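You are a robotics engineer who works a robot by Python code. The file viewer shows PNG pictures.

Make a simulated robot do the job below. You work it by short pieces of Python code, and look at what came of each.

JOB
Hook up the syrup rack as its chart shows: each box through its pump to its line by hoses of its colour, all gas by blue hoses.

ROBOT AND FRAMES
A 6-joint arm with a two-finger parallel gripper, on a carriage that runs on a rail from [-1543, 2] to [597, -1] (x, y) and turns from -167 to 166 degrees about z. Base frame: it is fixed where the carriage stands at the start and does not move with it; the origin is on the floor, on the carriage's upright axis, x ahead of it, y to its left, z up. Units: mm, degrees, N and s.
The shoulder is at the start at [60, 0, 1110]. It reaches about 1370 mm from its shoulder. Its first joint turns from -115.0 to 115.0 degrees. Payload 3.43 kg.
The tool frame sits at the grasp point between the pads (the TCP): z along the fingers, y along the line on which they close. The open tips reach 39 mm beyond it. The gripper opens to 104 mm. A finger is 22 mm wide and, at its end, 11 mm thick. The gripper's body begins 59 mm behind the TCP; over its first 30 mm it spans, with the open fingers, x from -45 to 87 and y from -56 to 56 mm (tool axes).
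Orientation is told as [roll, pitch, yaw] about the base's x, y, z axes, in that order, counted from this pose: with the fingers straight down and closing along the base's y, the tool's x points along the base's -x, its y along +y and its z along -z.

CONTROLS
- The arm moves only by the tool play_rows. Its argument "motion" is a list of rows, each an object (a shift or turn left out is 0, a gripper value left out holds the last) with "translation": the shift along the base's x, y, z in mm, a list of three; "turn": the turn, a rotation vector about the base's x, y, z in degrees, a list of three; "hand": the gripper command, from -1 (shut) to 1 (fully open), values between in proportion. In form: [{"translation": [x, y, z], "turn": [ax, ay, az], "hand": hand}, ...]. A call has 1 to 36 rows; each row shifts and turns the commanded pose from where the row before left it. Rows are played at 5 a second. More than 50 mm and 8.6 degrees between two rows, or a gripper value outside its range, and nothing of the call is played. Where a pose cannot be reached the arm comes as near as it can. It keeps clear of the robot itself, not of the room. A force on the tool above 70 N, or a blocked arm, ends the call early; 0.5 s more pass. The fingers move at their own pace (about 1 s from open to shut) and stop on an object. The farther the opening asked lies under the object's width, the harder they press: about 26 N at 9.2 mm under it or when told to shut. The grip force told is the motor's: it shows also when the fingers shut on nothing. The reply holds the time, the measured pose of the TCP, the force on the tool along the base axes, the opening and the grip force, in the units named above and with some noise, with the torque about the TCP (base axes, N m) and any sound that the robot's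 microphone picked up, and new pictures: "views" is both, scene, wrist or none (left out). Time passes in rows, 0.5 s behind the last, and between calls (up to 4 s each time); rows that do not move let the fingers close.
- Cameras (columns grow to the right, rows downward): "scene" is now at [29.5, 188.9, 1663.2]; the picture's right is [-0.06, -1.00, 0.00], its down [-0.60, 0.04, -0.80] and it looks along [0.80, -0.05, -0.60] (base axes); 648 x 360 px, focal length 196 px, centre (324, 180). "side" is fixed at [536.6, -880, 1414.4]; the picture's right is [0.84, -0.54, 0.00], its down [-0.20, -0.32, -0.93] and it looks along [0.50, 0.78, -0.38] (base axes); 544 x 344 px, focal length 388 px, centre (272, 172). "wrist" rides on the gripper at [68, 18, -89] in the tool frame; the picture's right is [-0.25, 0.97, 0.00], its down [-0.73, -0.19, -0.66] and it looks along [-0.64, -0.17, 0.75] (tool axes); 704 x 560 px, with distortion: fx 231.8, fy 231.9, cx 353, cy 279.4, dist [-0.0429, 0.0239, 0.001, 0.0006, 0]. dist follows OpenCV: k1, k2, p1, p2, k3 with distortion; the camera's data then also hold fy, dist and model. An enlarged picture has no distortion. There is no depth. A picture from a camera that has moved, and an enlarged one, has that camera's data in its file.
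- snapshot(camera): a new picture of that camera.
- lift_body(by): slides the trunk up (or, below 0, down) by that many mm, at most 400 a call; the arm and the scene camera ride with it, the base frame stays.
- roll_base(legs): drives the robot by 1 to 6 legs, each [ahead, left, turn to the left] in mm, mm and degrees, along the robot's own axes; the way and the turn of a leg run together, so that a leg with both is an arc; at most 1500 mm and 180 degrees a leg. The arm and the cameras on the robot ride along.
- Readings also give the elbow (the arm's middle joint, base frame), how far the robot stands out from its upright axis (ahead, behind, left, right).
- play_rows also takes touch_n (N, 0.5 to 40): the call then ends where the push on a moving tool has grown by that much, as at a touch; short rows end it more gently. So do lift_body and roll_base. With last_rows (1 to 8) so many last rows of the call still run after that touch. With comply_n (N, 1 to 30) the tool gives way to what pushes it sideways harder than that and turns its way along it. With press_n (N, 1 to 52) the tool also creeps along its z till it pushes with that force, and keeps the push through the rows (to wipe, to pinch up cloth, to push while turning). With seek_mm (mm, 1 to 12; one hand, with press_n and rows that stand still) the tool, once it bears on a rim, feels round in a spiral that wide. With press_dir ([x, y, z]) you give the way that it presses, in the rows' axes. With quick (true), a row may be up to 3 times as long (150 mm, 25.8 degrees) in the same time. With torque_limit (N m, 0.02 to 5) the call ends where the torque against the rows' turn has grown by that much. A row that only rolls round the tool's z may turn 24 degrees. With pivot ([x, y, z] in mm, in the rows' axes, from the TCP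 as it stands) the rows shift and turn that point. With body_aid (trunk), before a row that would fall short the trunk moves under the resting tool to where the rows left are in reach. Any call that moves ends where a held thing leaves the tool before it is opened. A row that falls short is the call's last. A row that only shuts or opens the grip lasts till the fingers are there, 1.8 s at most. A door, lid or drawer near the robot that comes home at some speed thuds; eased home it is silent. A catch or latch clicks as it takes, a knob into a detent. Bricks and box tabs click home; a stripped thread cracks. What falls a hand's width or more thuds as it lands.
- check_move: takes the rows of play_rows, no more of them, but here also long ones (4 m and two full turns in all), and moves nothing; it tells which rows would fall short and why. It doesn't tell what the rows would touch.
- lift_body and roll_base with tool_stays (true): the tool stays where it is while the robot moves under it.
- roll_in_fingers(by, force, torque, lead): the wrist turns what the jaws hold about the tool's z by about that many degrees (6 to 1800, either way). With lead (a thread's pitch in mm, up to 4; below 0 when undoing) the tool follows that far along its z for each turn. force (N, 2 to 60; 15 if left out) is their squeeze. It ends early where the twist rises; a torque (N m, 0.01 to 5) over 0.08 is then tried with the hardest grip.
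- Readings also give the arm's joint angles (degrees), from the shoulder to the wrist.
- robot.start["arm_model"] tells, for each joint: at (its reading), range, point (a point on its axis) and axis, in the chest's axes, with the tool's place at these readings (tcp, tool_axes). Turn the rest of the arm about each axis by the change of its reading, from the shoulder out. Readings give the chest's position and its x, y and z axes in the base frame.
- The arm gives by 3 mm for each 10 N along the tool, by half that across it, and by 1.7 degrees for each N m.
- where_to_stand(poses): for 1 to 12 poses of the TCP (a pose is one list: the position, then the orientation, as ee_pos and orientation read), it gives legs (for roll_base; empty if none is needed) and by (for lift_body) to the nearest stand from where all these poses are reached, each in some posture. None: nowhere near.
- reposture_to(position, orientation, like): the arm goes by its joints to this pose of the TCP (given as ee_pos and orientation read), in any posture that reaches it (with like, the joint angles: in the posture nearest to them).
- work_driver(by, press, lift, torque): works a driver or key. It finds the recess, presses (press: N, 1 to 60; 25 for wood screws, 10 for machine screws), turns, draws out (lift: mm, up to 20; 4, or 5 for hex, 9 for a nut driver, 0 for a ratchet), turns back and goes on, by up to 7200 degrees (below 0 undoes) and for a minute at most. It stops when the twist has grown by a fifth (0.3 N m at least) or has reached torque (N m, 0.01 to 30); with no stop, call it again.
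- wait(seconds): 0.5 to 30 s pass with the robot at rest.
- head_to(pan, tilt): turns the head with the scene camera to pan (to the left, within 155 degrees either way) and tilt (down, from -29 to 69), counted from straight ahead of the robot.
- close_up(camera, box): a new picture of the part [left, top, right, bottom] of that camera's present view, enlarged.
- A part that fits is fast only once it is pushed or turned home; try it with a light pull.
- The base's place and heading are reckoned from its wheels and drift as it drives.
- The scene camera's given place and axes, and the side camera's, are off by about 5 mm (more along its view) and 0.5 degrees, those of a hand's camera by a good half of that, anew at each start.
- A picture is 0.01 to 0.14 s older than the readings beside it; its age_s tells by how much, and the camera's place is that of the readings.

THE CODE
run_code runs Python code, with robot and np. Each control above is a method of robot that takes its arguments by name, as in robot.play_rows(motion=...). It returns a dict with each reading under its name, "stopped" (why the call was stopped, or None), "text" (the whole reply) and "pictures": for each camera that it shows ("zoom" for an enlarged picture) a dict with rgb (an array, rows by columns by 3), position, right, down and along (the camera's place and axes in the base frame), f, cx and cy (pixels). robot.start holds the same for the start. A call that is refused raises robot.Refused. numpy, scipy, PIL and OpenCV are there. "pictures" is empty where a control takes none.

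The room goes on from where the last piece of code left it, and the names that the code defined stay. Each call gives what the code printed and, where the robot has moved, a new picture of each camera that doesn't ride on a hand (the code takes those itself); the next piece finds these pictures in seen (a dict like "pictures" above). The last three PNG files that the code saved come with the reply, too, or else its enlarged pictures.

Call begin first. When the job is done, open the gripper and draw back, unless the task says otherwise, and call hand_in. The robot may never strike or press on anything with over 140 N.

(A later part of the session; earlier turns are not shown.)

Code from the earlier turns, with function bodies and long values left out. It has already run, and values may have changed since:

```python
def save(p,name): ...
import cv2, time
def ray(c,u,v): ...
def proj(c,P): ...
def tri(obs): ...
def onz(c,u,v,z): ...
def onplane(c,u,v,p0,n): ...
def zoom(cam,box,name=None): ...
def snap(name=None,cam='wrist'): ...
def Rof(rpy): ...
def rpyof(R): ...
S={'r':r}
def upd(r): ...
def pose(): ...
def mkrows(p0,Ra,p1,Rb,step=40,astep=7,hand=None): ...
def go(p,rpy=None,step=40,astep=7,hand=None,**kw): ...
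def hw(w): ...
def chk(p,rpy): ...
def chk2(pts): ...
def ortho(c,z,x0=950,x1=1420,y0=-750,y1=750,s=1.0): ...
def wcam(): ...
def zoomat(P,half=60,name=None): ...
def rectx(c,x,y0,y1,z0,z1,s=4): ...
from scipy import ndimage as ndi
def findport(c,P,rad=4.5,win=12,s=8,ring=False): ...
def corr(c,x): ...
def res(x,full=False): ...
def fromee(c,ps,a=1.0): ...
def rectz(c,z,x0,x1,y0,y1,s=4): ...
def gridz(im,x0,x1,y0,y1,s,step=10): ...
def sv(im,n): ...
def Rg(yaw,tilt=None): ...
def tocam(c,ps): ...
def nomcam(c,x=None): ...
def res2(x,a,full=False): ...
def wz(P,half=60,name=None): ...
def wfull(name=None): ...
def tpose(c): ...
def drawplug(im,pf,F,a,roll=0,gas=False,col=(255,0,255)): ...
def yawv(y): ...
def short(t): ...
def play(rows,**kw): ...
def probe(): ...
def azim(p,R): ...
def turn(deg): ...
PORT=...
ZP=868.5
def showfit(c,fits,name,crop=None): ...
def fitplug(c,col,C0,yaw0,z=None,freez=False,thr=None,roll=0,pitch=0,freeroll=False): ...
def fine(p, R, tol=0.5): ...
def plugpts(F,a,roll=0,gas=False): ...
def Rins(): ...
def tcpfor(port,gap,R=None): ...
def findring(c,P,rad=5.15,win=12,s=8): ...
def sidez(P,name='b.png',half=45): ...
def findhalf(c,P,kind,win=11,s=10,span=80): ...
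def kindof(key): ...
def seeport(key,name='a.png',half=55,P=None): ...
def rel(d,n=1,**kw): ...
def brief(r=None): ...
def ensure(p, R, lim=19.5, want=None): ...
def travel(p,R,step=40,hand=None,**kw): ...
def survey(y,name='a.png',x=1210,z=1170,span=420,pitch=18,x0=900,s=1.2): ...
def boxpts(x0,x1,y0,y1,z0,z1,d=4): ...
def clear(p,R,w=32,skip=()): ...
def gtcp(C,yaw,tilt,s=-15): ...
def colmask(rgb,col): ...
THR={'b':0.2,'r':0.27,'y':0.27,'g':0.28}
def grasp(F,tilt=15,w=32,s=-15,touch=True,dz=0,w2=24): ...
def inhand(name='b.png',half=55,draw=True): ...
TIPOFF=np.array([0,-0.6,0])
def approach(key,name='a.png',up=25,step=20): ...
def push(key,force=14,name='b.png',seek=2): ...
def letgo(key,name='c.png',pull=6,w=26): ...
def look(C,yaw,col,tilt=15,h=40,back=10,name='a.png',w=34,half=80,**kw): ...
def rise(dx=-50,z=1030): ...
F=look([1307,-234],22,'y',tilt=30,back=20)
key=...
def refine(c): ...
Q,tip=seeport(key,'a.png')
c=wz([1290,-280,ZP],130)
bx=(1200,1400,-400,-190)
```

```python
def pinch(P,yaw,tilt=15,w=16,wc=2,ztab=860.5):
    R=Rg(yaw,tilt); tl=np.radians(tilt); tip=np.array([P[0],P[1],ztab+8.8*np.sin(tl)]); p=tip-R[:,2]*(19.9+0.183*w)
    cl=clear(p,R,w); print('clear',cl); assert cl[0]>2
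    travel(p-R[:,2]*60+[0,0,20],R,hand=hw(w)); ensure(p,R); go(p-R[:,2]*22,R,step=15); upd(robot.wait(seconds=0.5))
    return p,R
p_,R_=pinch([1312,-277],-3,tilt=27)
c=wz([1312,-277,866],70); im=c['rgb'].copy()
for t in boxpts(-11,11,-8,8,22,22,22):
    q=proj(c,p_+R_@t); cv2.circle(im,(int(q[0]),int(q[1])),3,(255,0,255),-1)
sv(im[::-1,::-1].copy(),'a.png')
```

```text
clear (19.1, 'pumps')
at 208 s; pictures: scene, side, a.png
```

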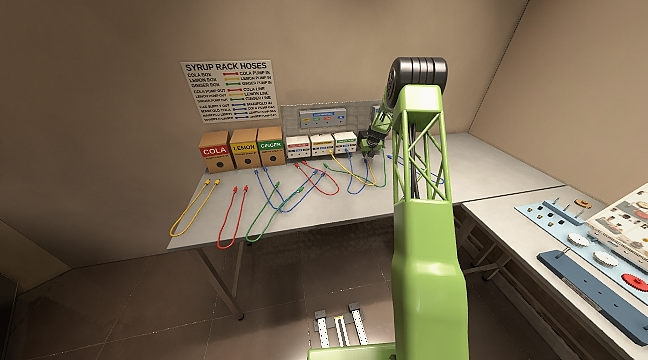

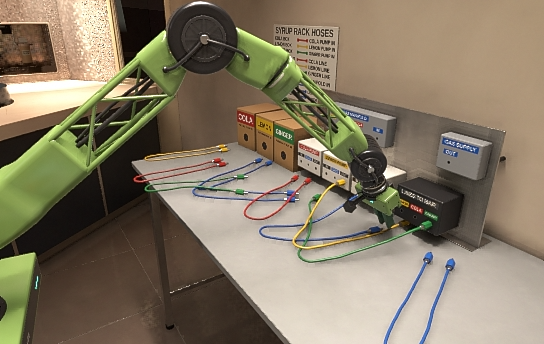

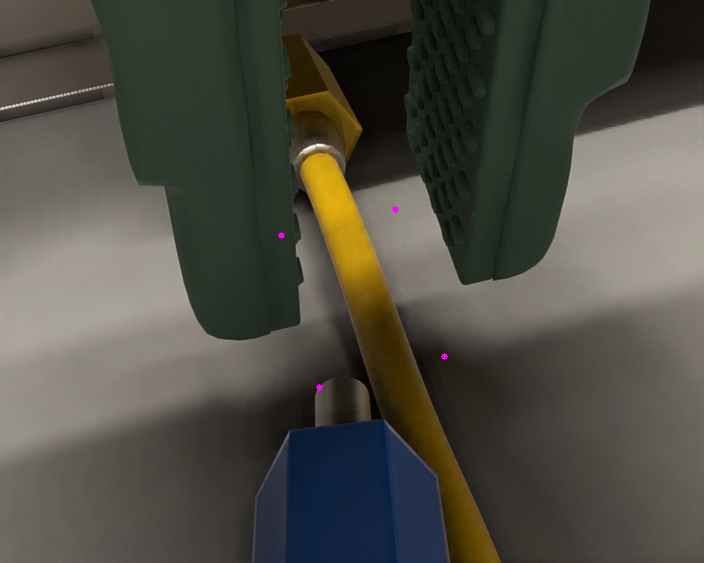

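```python
p_=p_+[6,0,0]
r=go(p_+[0,0,3],R_,step=5,touch_n=5); 
if not r['stopped']: r=rel([0,0,-7],10,touch_n=3)
brief(); r=play([{'hand':hw(1)}]); brief()
if 3<r['grip_width']<8:
    rel([-6,-30,5],5); r=rel([-92,-4,0],12); brief(); rel([0,0,-3],2); play([{'hand':hw(16)}]); rel([-5,0,60],4)
    travel([1215,-300,990],Rg(0,15),hand=1); upd(robot.wait(seconds=1))
    c=wz([1270,-300,ZP],130); bx=(1180,1380,-400,-190); sv(gridz(rectz(c,ZP,*bx,3),*bx,3,20),'b.png')
```

```text
STOPPED: stopped in row 7: the force on the tool changed by as much as was asked; the commanded pose now lies on the ro
pos [1308.6 -277.9  886.3] rpy [  0.1 -27.   -2.9] F [0.3 0.6 0.1] w 16.4 g 0.1 heard None
pos [1308.6 -277.8  886.3] rpy [  0.1 -27.   -2.9] F [ 0.  -0.5 -0.4] w 4.6 g 25.5 heard None
pos [1209.5 -310.9  891.7] rpy [  0.1 -27.   -2.9] F [ 0.5 -1.  -0.7] w 4.6 g 26.3 heard None
at 221 s; pictures: scene, side, b.png
```

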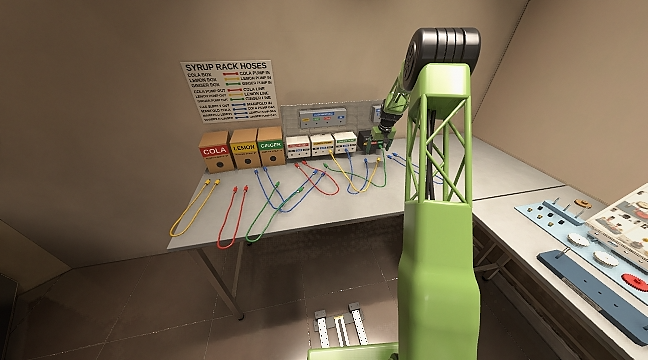

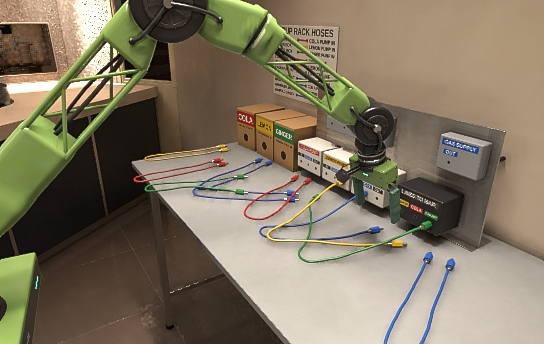

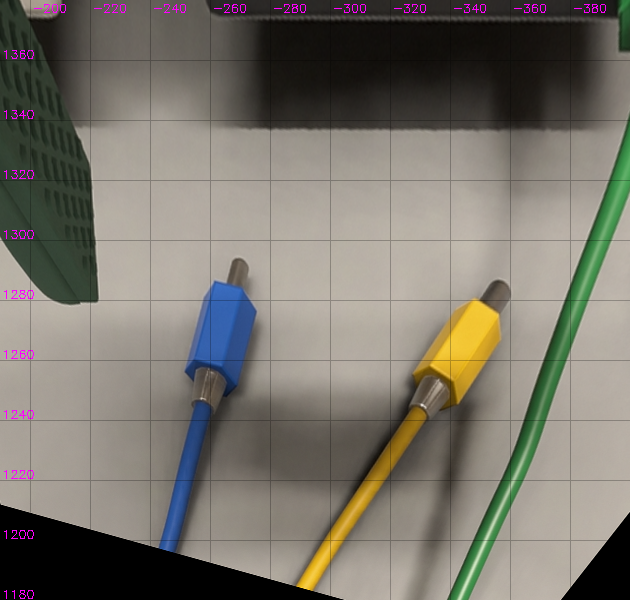

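```python
rise(0,1030)
F=look([1266,-13],22,'g',tilt=15,back=10)
```

```text
plug [1260.02  -18.59  868.5 ] yaw 18.1 pitch -0.0 roll 0.0 err 0.16 True
at 226 s; pictures: scene, side, a.png
```

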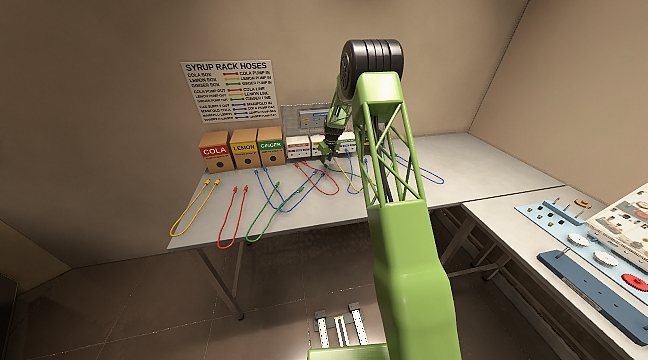

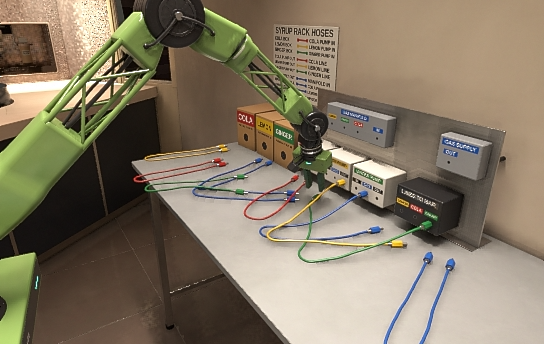

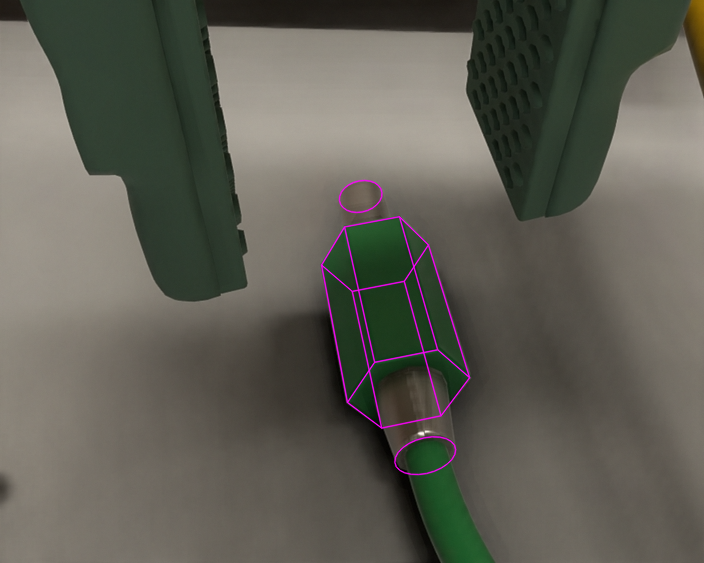

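```python
def approach(key,name='a.png',up=25,step=20):
    R=Rins(); P=PORT[key]
    for g in (50,16,-14):
        cl=clear(tcpfor(P,g),R,18.5); 
        if cl[0]<1: print('clearance at gap',g,cl)
    travel(tcpfor(P,55)+[0,0,up],R,step=step); ensure(tcpfor(P,-14),R,lim=20)
    go(tcpfor(P,45),R,step=12); r=go(tcpfor(P,16)+[0,2.5,0],R,step=10,touch_n=8); upd(robot.wait(seconds=0.5)); brief()
    p,R=pose(); refine(wz(p+R@S['Ft'],55))
    Q,tip=seeport(key,name); S['d']=Q-tip-TIPOFF; S['Q']=Q; return S['d']
if grasp(F,tilt=15,w=32):
    rel([-10,0,50],4)
    r=travel([1240,-25,985],Rins(),step=20); brief()
    r=travel([1250,-200,985],Rins(),step=15); brief()
    key='ginOUT'; approach(key)
    zoom('side',[230,150,470,302],'c.png')
```

```text
clear (26.6, 'lemOUT')
STOPPED: stopped in row 11: the force on the tool changed by as much as was asked; the commanded pose now lies on the r
touch z 887.7 exp 886.3 [0.8, -0.3, 0.1]
pos [1253.6  -21.8  887.7] rpy [ -0.1 -15.   18. ] F [-0.4  0.6 -0.7] w 18.2 g 26.1 heard None
front in tool [-14.44   0.    23.75] [-0.97  0.    0.26]
pos [1240.8  -25.2  984.5] rpy [  0.2 -14.6   0.2] F [ 0.4 -0.1 -0.1] w 18.2 g 26.6 heard None
pos [1250.  -199.8  983.2] rpy [  0.  -15.2   0. ] F [-0.4 -0.2 -0.4] w 18.2 g 26.2 heard None
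pos [1287.7 -196.6  937.6] rpy [  0.1 -15.1  -0.1] F [-1.1 -0.3 -0.5] w 18.2 g 25.9 heard None
held plug height correction 1.35 [1.4 1.4 1.4 1.4 1.3]
port [1338.  -198.9  918.7] q 88.0 tip [1321.78 -197.38  920.21] port-tip [16.22 -1.52 -1.51] axis [ 1. -0.  0.]
at 242 s; pictures: scene, side, a.png, c.png
```

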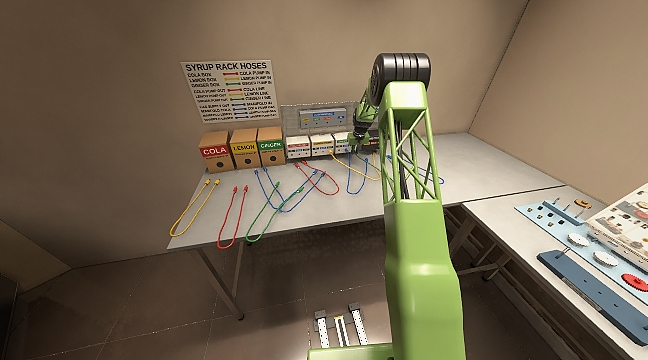

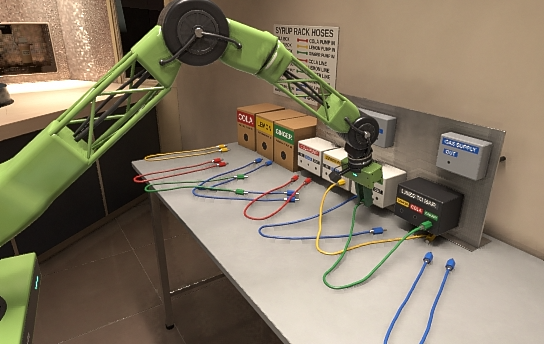

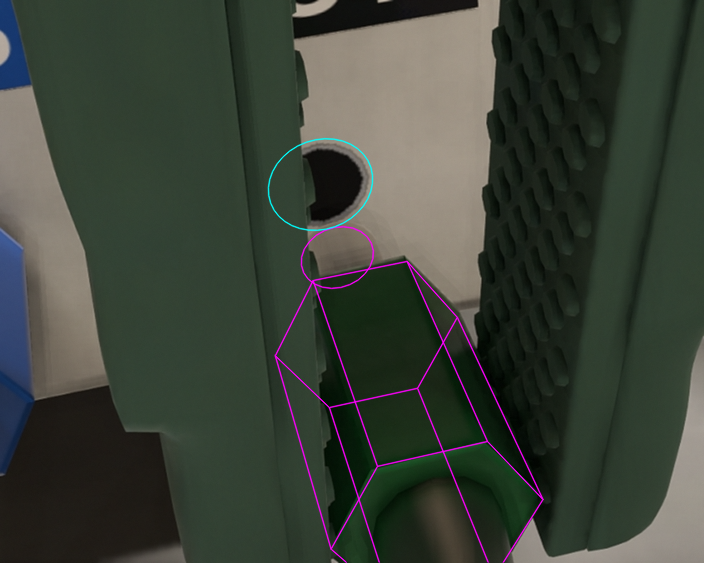

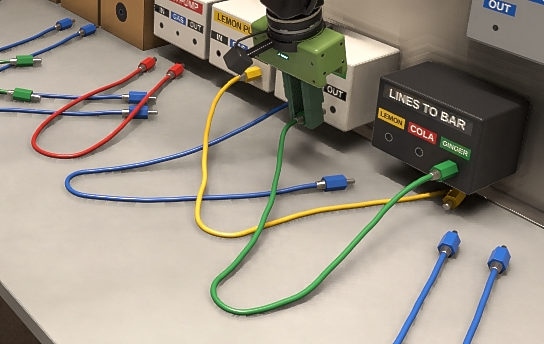

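```python
if push(key) and letgo(key):
    rise(-60,1040)
    travel([1215,-340,990],Rg(0,15),hand=1); upd(robot.wait(seconds=1))
    c=wz([1280,-340,ZP],150); bx=(1130,1400,-480,-200); sv(gridz(rectz(c,ZP-2,*bx,2.6),*bx,2.6,20),'b.png')
    sidez([1340,-380,868],'a.png',half=45)
```

```text
port [1338.  -198.5  919. ] q 61.8 tip [1330.51 -198.25  918.3 ] port-tip [ 7.49 -0.25  0.7 ] axis [ 1. -0.  0.]
STOPPED: stopped in row 10: the force on the tool changed by as much as was asked; the commanded pose now lies on the r
to touch 7.4 (face expected at 4) [0.3, -1.3, -0.9] None
pos [1317.1 -198.8  937.8] rpy [  0.3 -12.6   0.3] F [-1.3 -1.3  0.8] w 18.2 g 25.4 heard snap
stopped in row 10: it sank and bears again, or is held from two sides; the commanded pose is now the measured one | total in [13.9  0.2  0.6]
STOPPED: stopped in row 6: the force on the tool changed by as much as was asked; the commanded pose now lies on the ro
pulled [-0.1  0.  -0.2] held None
['ginGAS', 'ginLINE', 'lemOUT', 'ginOUT']
at 259 s; pictures: scene, side, c.png, b.png, a.png
```

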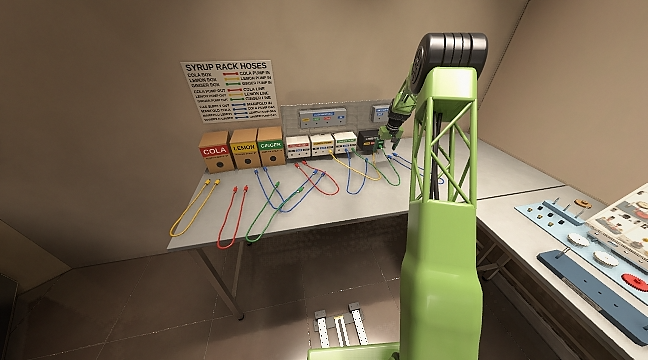

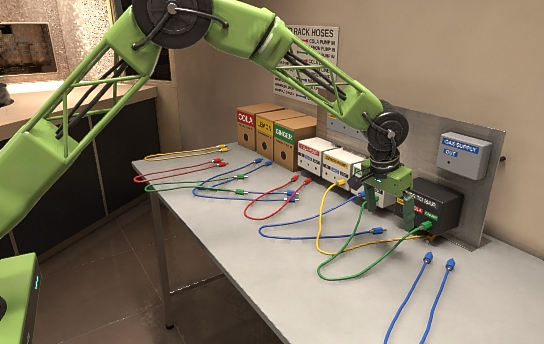

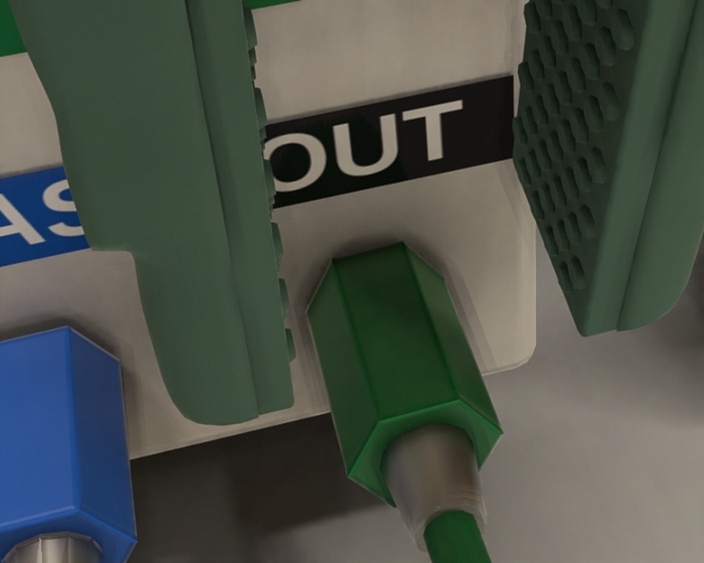

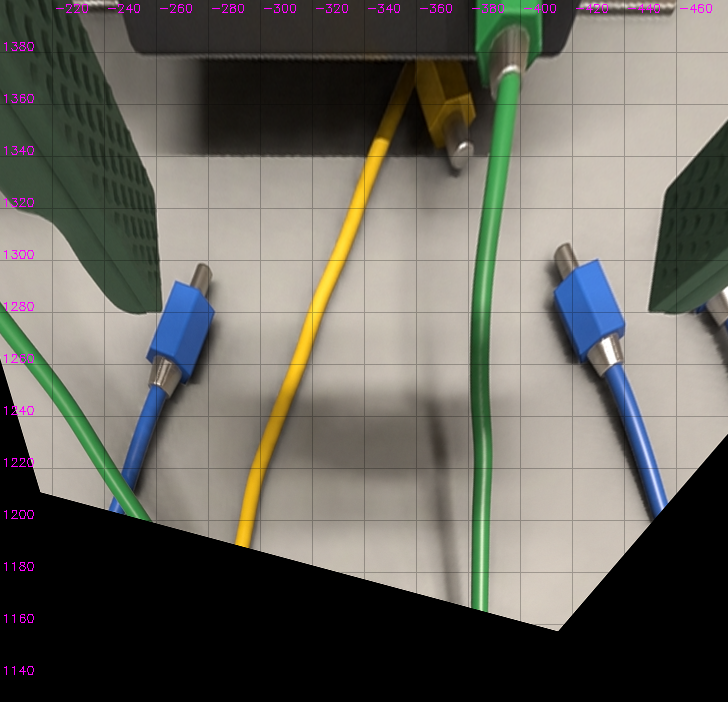

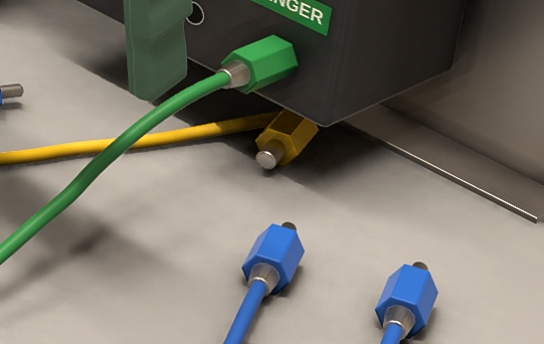

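```python
p_,R_=pinch([1295,-328],-22,tilt=22,w=20)
def showpinch(P,p_,R_,w,name='a.png'):
    c=wz([P[0],P[1],866],70); im=c['rgb'].copy()
    for t in [(x,y,23) for x in(-11,11) for y in(-w/2,w/2)]:
        q=proj(c,p_+R_@np.array(t)); cv2.circle(im,(int(q[0]),int(q[1])),3,(255,0,255),-1)
    sv(im[::-1,::-1].copy(),name)
showpinch([1295,-328],p_,R_,20)
def dopinch(p_,R_,wc=2):
    r=go(p_+[0,0,3],R_,step=5,touch_n=5); 
    if not r['stopped']: r=rel([0,0,-7],10,touch_n=3)
    brief(); r=play([{'hand':hw(wc)}]); brief(); return 3<r['grip_width']<8
if dopinch(p_,R_):
    rel([-4,2,4],2); p,R=pose(); r=go([1190,-312,p[2]],Rg(-8,15),step=8); brief(); sidez([1290,-340,868],'b.png',half=60)
```

```text
clear (11.0, 'lines')
STOPPED: stopped in row 8: the force on the tool changed by as much as was asked; the commanded pose now lies on the ro
pos [1286.  -325.7  886.7] rpy [  0.  -22.  -21.9] F [-0.1  0.6 -0.2] w 19.7 g 0.1 heard None
pos [1286.  -325.6  886.6] rpy [  0.  -22.  -21.9] F [ 0.2 -0.1  1.2] w 4.7 g 25.9 heard None
pos [1189.  -312.   889.6] rpy [  0.1 -14.9  -8.3] F [-0.6  0.4  0. ] w 4.7 g 25.9 heard None
at 270 s; pictures: scene, side, a.png, b.png
```

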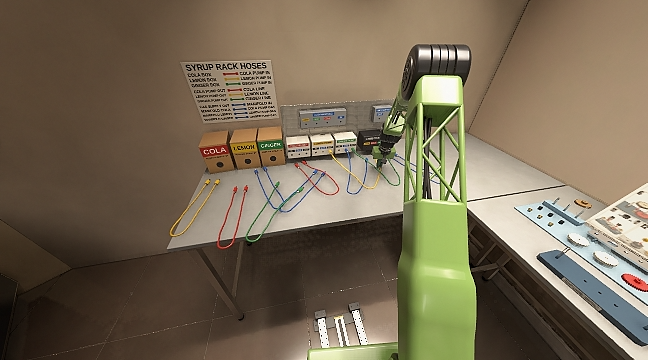

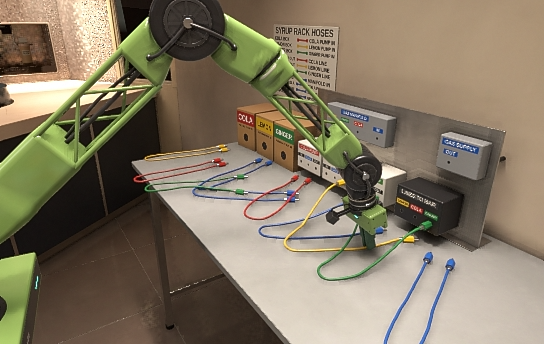

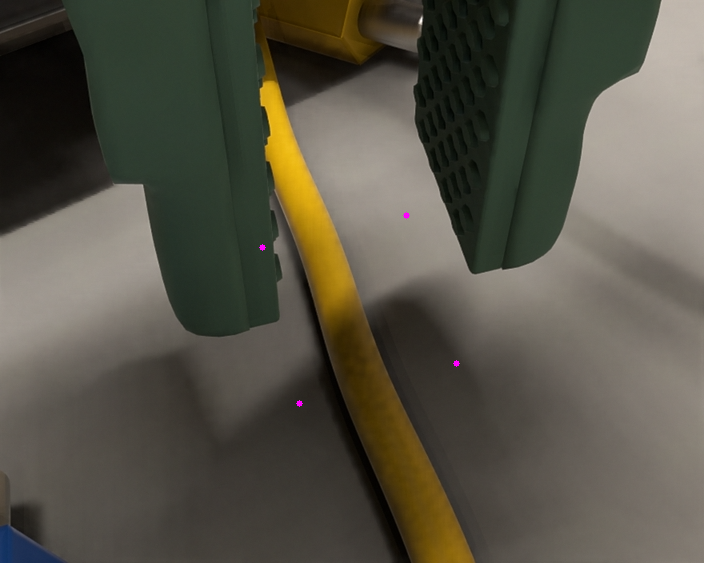

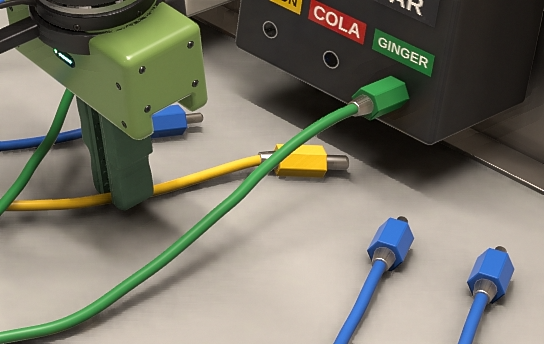

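```python
p,R=pose(); r=go([1145,-318,p[2]],Rg(14,15),step=6,astep=3); brief()
c=wz([1260,-320,ZP],120); bx=(1150,1360,-420,-220); sv(gridz(rectz(c,ZP-2,*bx,2.6),*bx,2.6,20),'a.png')
rel([0,0,-2],1); play([{'hand':hw(18)}]); rel([0,0,60],5)
travel([1185,-320,990],Rg(0,10),hand=1); upd(robot.wait(seconds=1))
c=wz([1250,-320,ZP],150); bx=(1130,1400,-460,-180); sv(gridz(rectz(c,ZP-2,*bx,2.6),*bx,2.6,20),'b.png')
```

```text
pos [1145.6 -318.6  889. ] rpy [ -0.1 -14.8  14. ] F [-0.6 -0.2  0. ] w 4.7 g 25.9 heard None
at 277 s; pictures: scene, side, a.png, b.png
```

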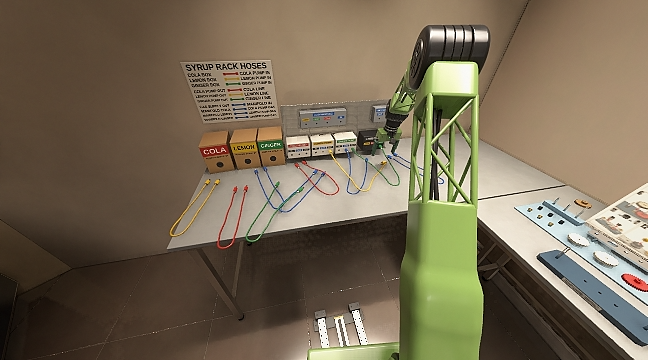

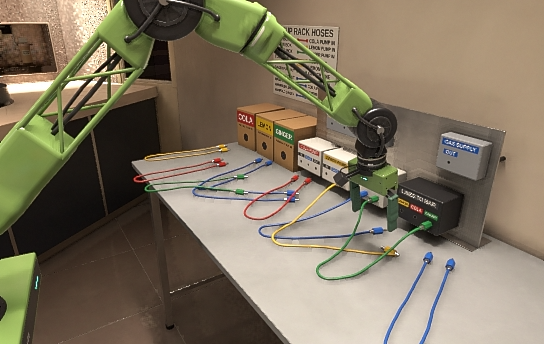

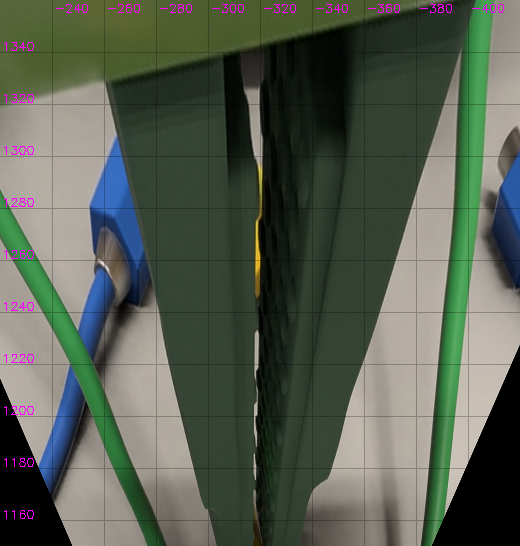

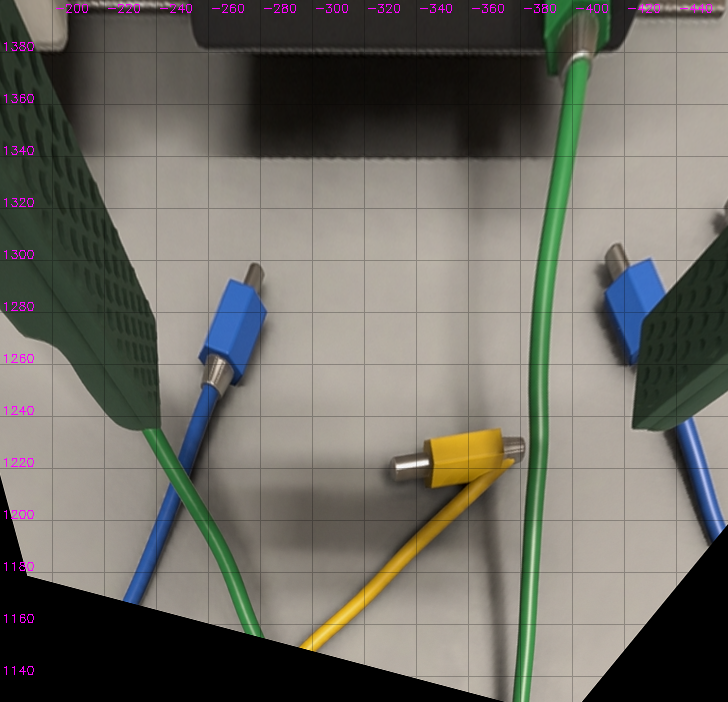

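```python
survey(-220,x=1150,z=1130,span=260,x0=940,s=1.8,pitch=12);
```

```text
at 278 s; pictures: scene, side, a.png
```

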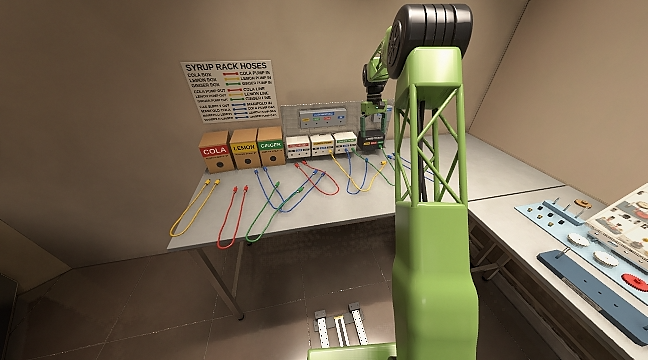

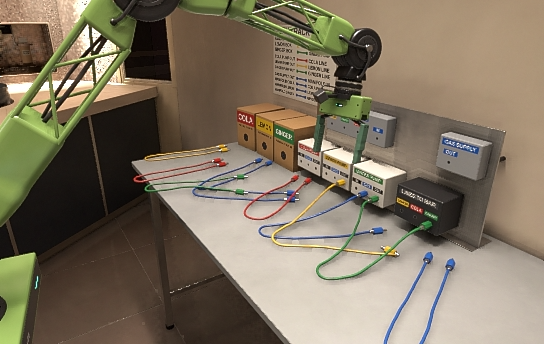

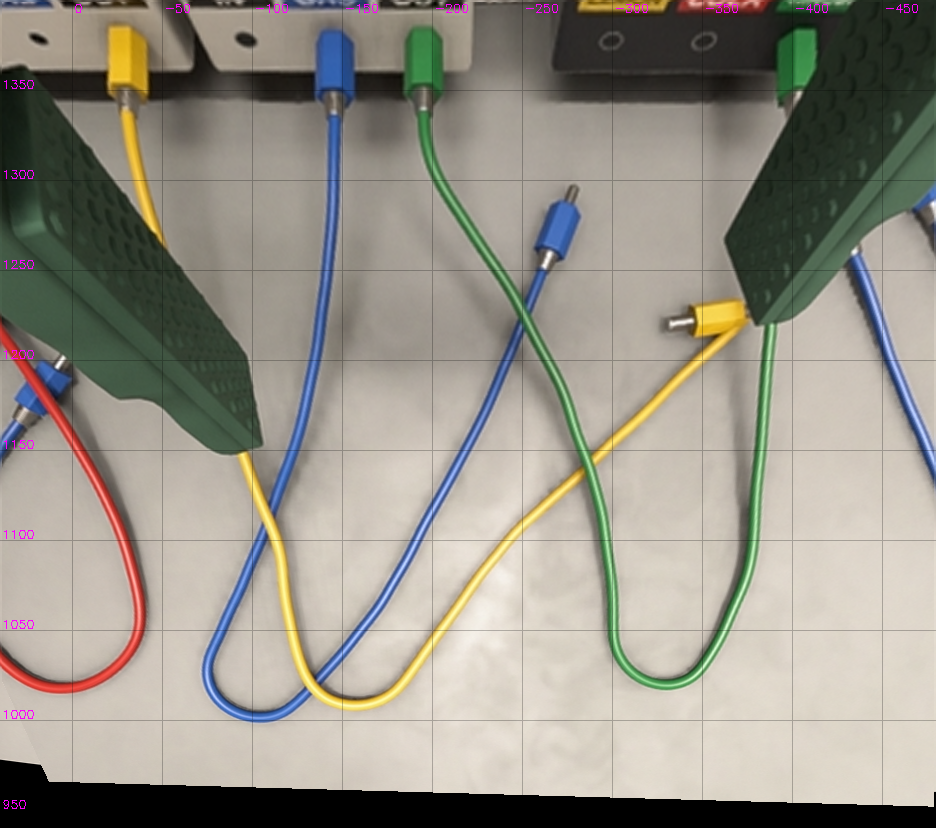

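```python
p_,R_=pinch([1102,-247],-40,tilt=10,w=22)
showpinch([1102,-247],p_,R_,22)
if dopinch(p_,R_):
    rel([0,0,2],1); r=rel([-62,56,0],14); brief(); rel([0,0,-2],1); upd(robot.wait(seconds=1))
    for w_ in (8,12,20): play([{'hand':hw(w_)},{}])
    rel([0,0,70],5)
    travel([1130,-310,990],Rg(0,10),hand=1); upd(robot.wait(seconds=1))
    c=wz([1190,-320,ZP],150); bx=(1080,1330,-440,-180); sv(gridz(rectz(c,ZP-2,*bx,2.6),*bx,2.6,20),'b.png')
```

```text
clear (142.9, 'ginOUT')
STOPPED: stopped in row 8: the force on the tool changed by as much as was asked; the commanded pose now lies on the ro
pos [1101.1 -243.9  886.9] rpy [ -0.1 -10.2 -39.9] F [-0.7 -0.1  0.5] w 22.4 g 0.0 heard None
pos [1101.1 -243.8  886.9] rpy [ -0.1 -10.2 -39.9] F [ 0.1 -0.3  0.3] w 4.5 g 25.6 heard None
pos [1038.3 -186.9  888.1] rpy [ -0.1 -10.2 -39.9] F [ 1.3 -0.3 -0.4] w 4.5 g 25.8 heard None
at 298 s; pictures: scene, side, a.png, b.png
```

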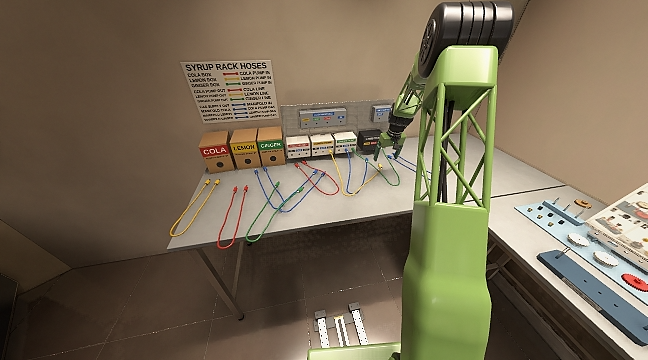

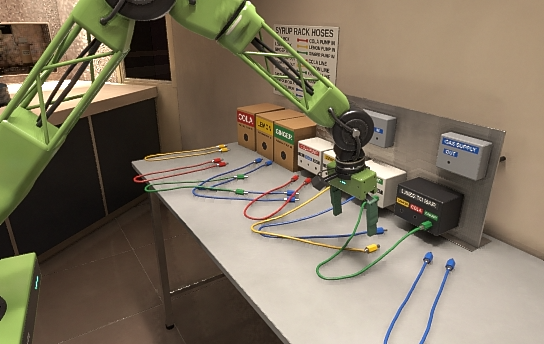

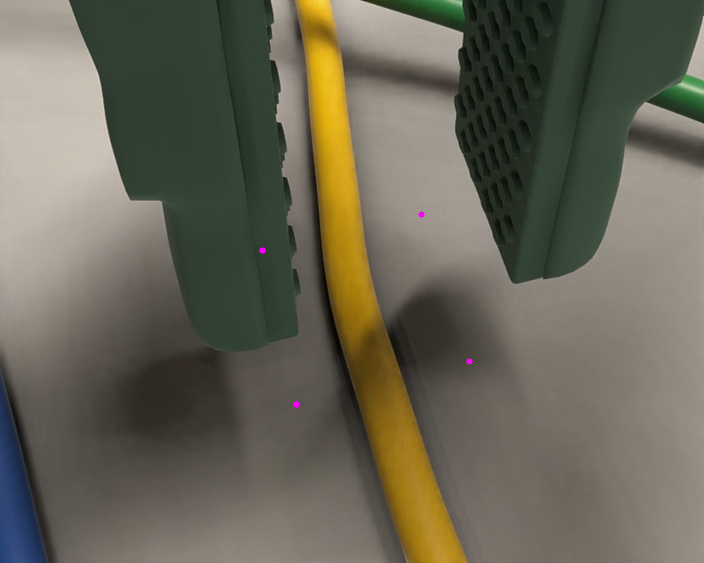

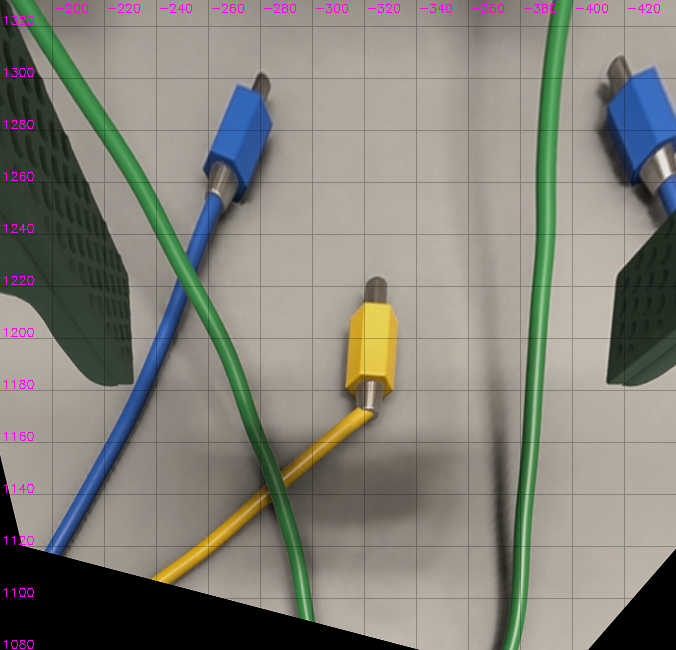

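```python
F=look([1194,-323],-3,'y',tilt=15,back=10,name='b.png')
if F['ok'] and grasp(F,tilt=15,w=32):
    rel([5,0,45],4)
    key='lemLINE'; approach(key,up=5,step=12)
    zoom('side',[230,150,470,302],'c.png')
```

```text
plug [1192.78 -321.64  868.5 ] yaw -4.3 pitch 0.0 roll -0.0 err 0.14 True
clear (94.1, 'ginLINE')
STOPPED: stopped in row 9: the force on the tool changed by as much as was asked; the commanded pose now lies on the ro
touch z 886.6 exp 886.3 [0.3, 0.3, 0.0]
pos [1186.  -320.   886.5] rpy [  0.2 -14.9  -4.6] F [-0.4  1.4 -0.8] w 18.6 g 25.8 heard None
front in tool [-14.59   0.    22.5 ] [-0.97  0.    0.26]
pos [1287.  -285.4  938. ] rpy [  0.  -14.5   0. ] F [-0.8 -0.1  0. ] w 18.6 g 25.9 heard None
held plug height correction -0.40 [-0.5 -0.5 -0.4  3.1  4.5]
port [1338.  -287.4  918.1] q 84.9 tip [1321.3  -285.37  919.1 ] port-tip [16.7  -2.03 -1.  ] axis [ 1.    0.   -0.01]
at 312 s; pictures: scene, side, b.png, a.png, c.png
```

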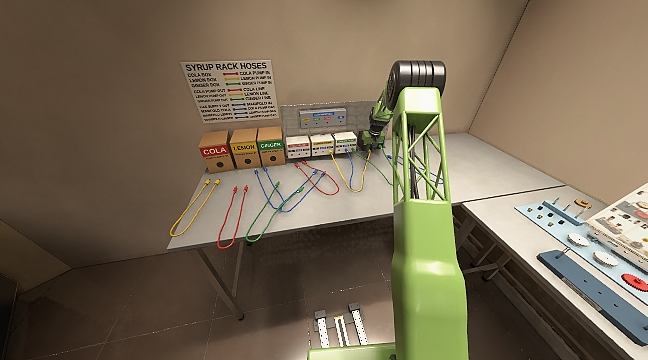

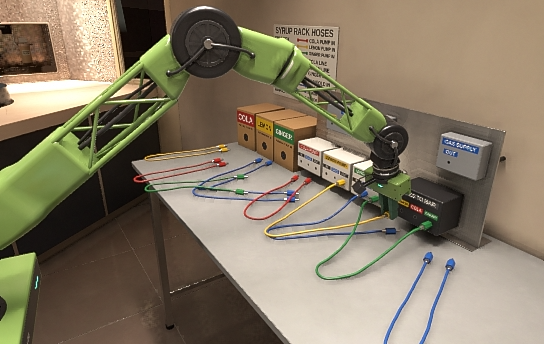

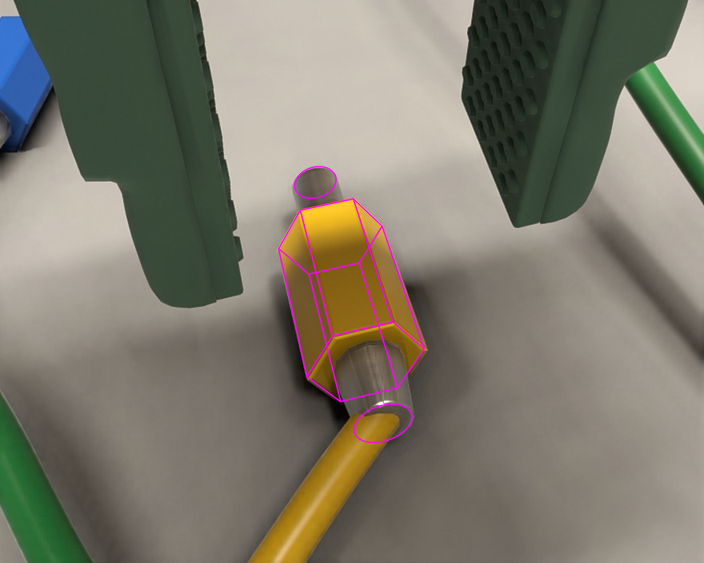

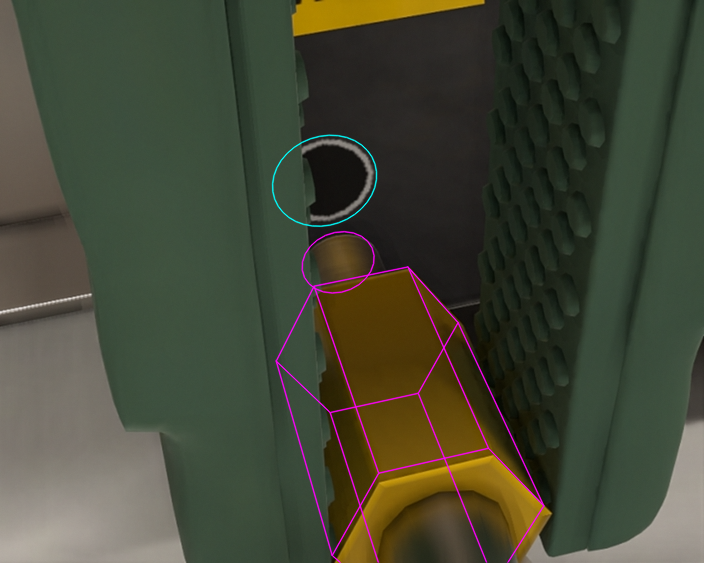

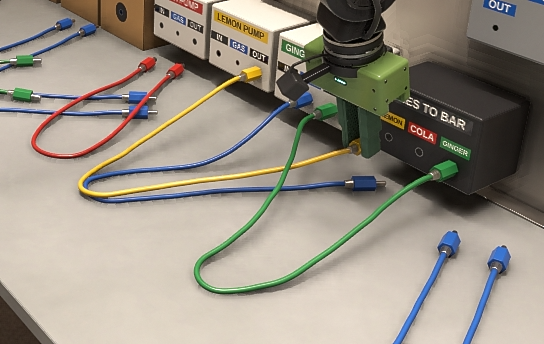

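```python
if push(key) and letgo(key):
    rise(-60,1040)
    survey(-220,'a.png',x=1150,z=1130,span=260,x0=940,s=1.8,pitch=12);
```

```text
port [1338.  -287.6  918.4] q 66.5 tip [1329.82 -287.29  917.39] port-tip [ 8.18 -0.31  1.01] axis [ 1. -0. -0.]
STOPPED: stopped in row 11: the force on the tool changed by as much as was asked; the commanded pose now lies on the r
to touch 9.0 (face expected at 4) [1.9, -0.5, -0.3] None
pos [1318.6 -287.4  937.4] rpy [  0.2 -12.   -0.1] F [-3.7 -2.1 -0.3] w 18.6 g 26.0 heard snap
stopped in row 10: it sank and bears again, or is held from two sides; the commanded pose is now the measured one | total in [15.6 -1.4  1.3]
STOPPED: stopped in row 6: the force on the tool changed by as much as was asked; the commanded pose now lies on the ro
pulled [-0.1  0.  -0.1] held None
['ginGAS', 'ginLINE', 'lemOUT', 'ginOUT', 'lemLINE']
at 328 s; pictures: scene, side, b.png, c.png, a.png
```

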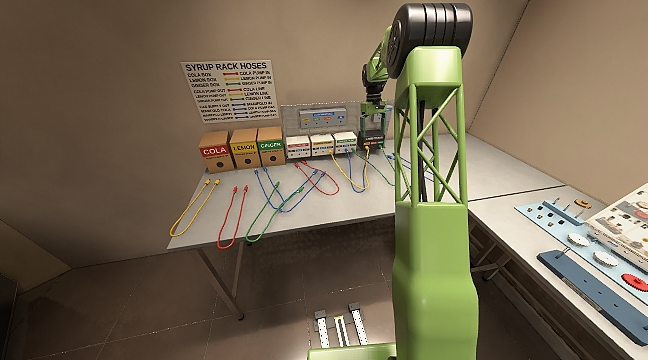

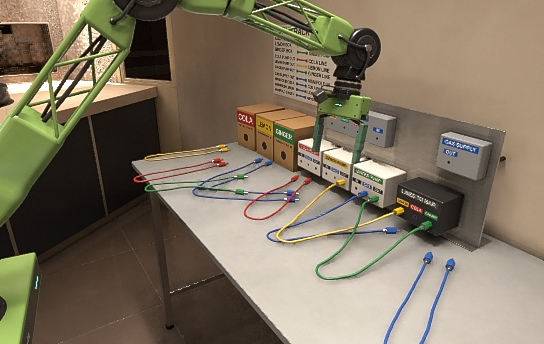

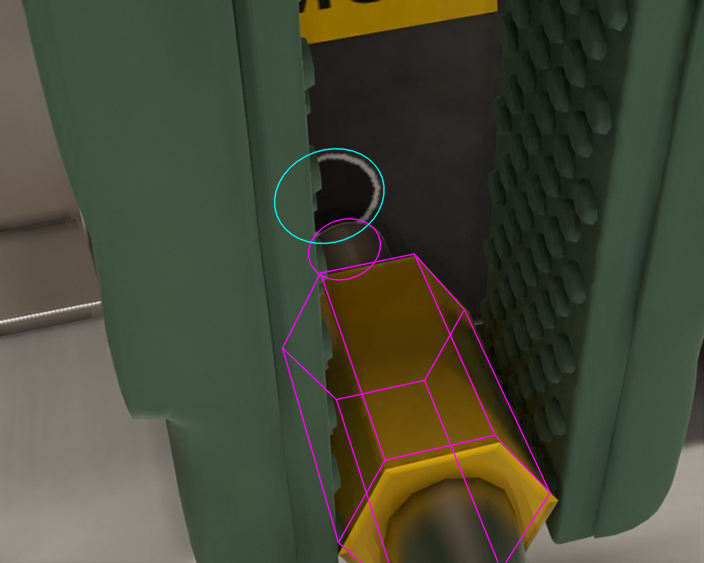

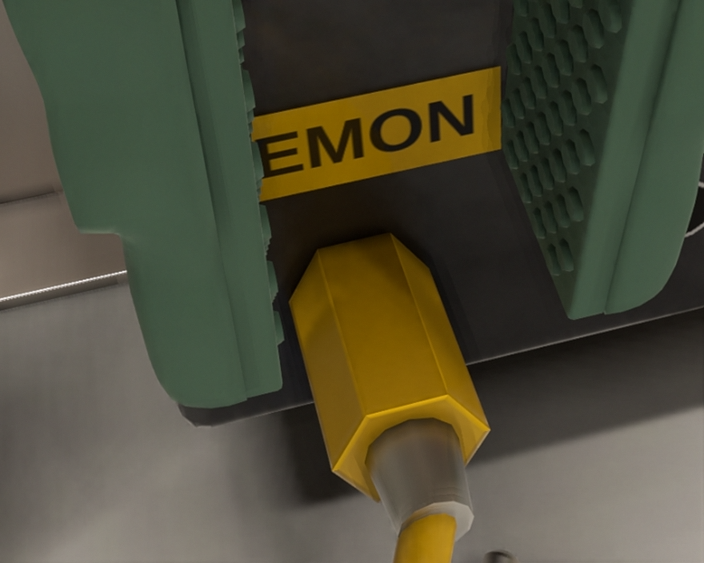

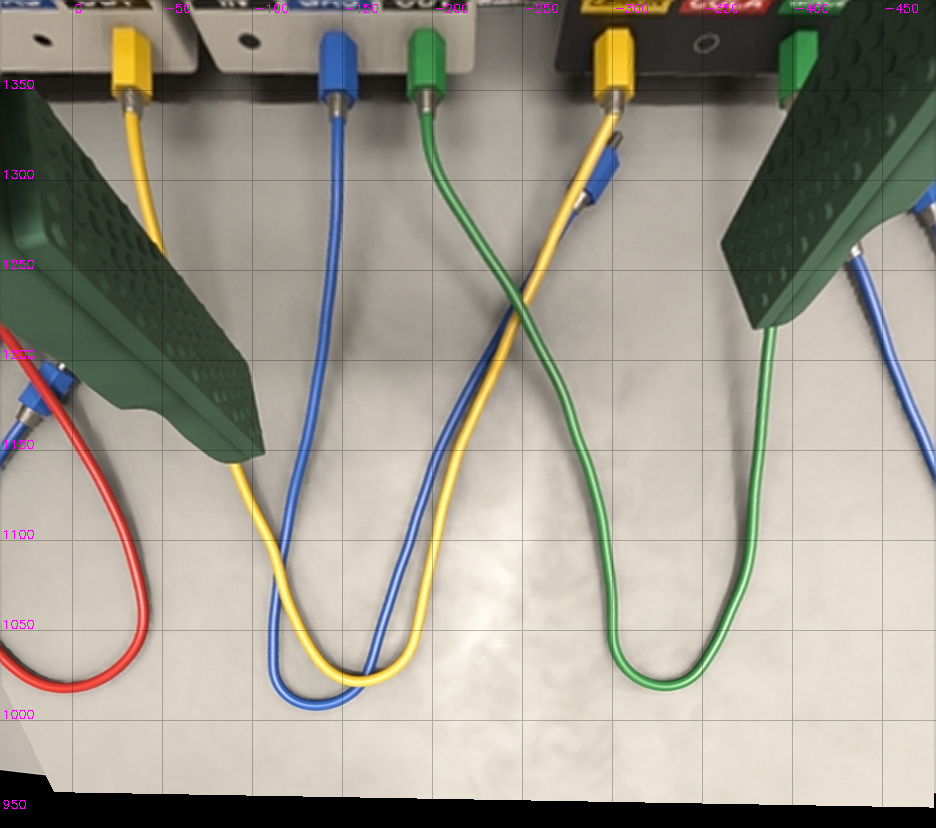

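```python
p_,R_=pinch([1066,-173],-17,tilt=8,w=14)
showpinch([1066,-173],p_,R_,14)
c=wz([1066,-173,866],110); bx=(1020,1130,-230,-100); sv(gridz(rectz(c,865,*bx,5),*bx,5,10),'b.png')
```

```text
clear (189.0, 'ginGAS')
at 331 s; pictures: scene, side, a.png, b.png
```

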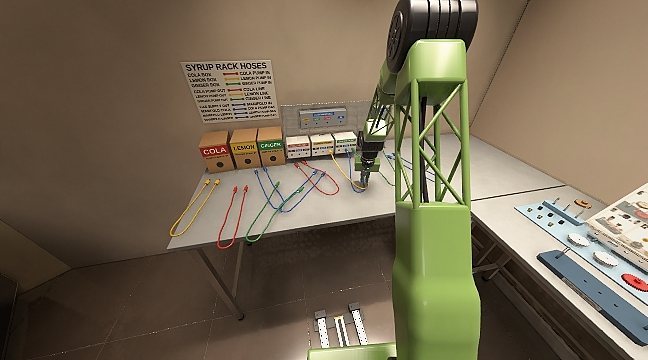

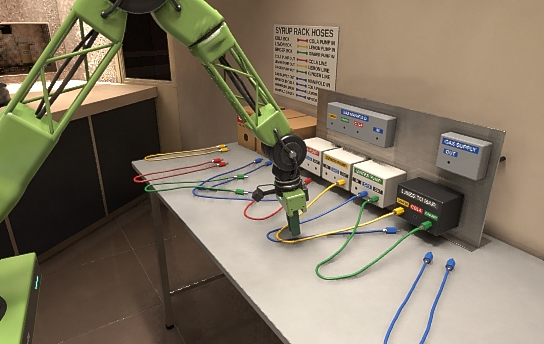

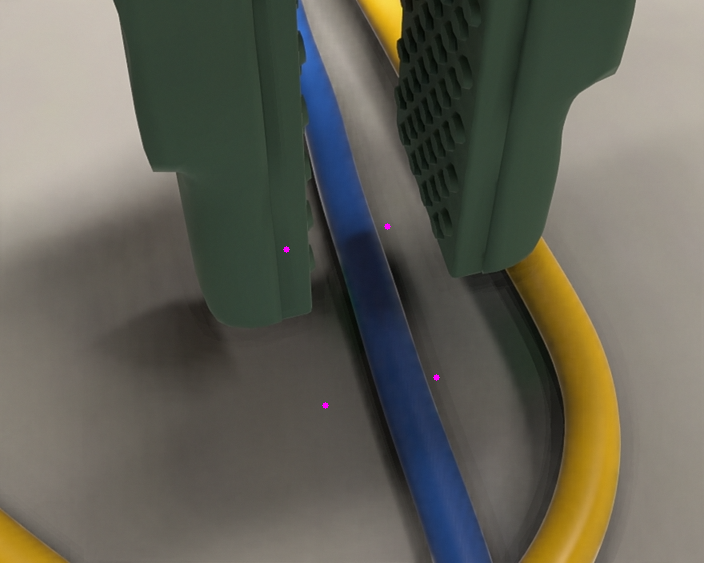

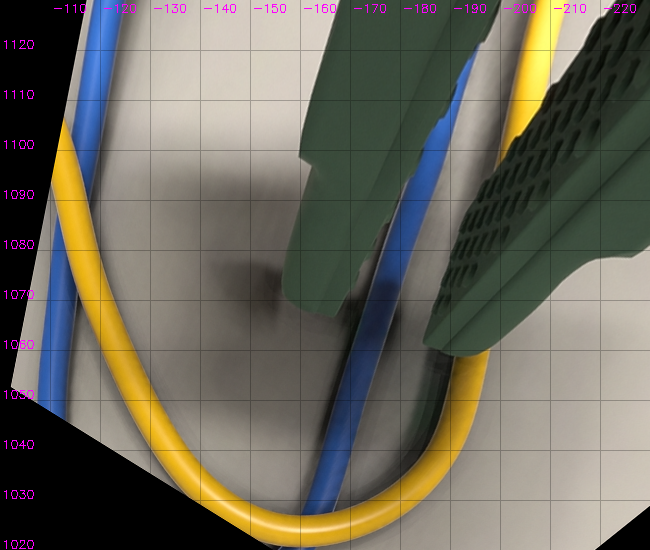

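```python
if dopinch(p_+[0,-0.5,0],R_):
    rel([0,0,1.5],1); p,R=pose(); r=go([p[0]+2,-153,p[2]],Rg(6,8),step=3,astep=2); brief()
    zoom('side',[230,150,470,302],'a.png')
    rel([0,0,-1.5],1); upd(robot.wait(seconds=1))
    for w_ in (8,12,16): play([{'hand':hw(w_)},{}])
    rel([0,0,70],5)
    survey(-220,'b.png',x=1150,z=1130,span=260,x0=940,s=1.8,pitch=12);
```

```text
STOPPED: stopped in row 6: the force on the tool changed by as much as was asked; the commanded pose now lies on the ro
pos [1063.2 -173.2  883.8] rpy [ -0.2  -8.1 -16.8] F [ 0.5 -0.2  1.1] w 13.9 g 0.1 heard None
pos [1063.3 -173.8  884.1] rpy [ -0.2  -8.1 -16.8] F [-1.   0.4  0.3] w 5.3 g 26.7 heard None
pos [1065.1 -153.1  884.9] rpy [ 0.4 -7.9  5.7] F [-0.7  0.2  0.8] w 5.3 g 25.7 heard None
at 346 s; pictures: scene, side, a.png, b.png
```

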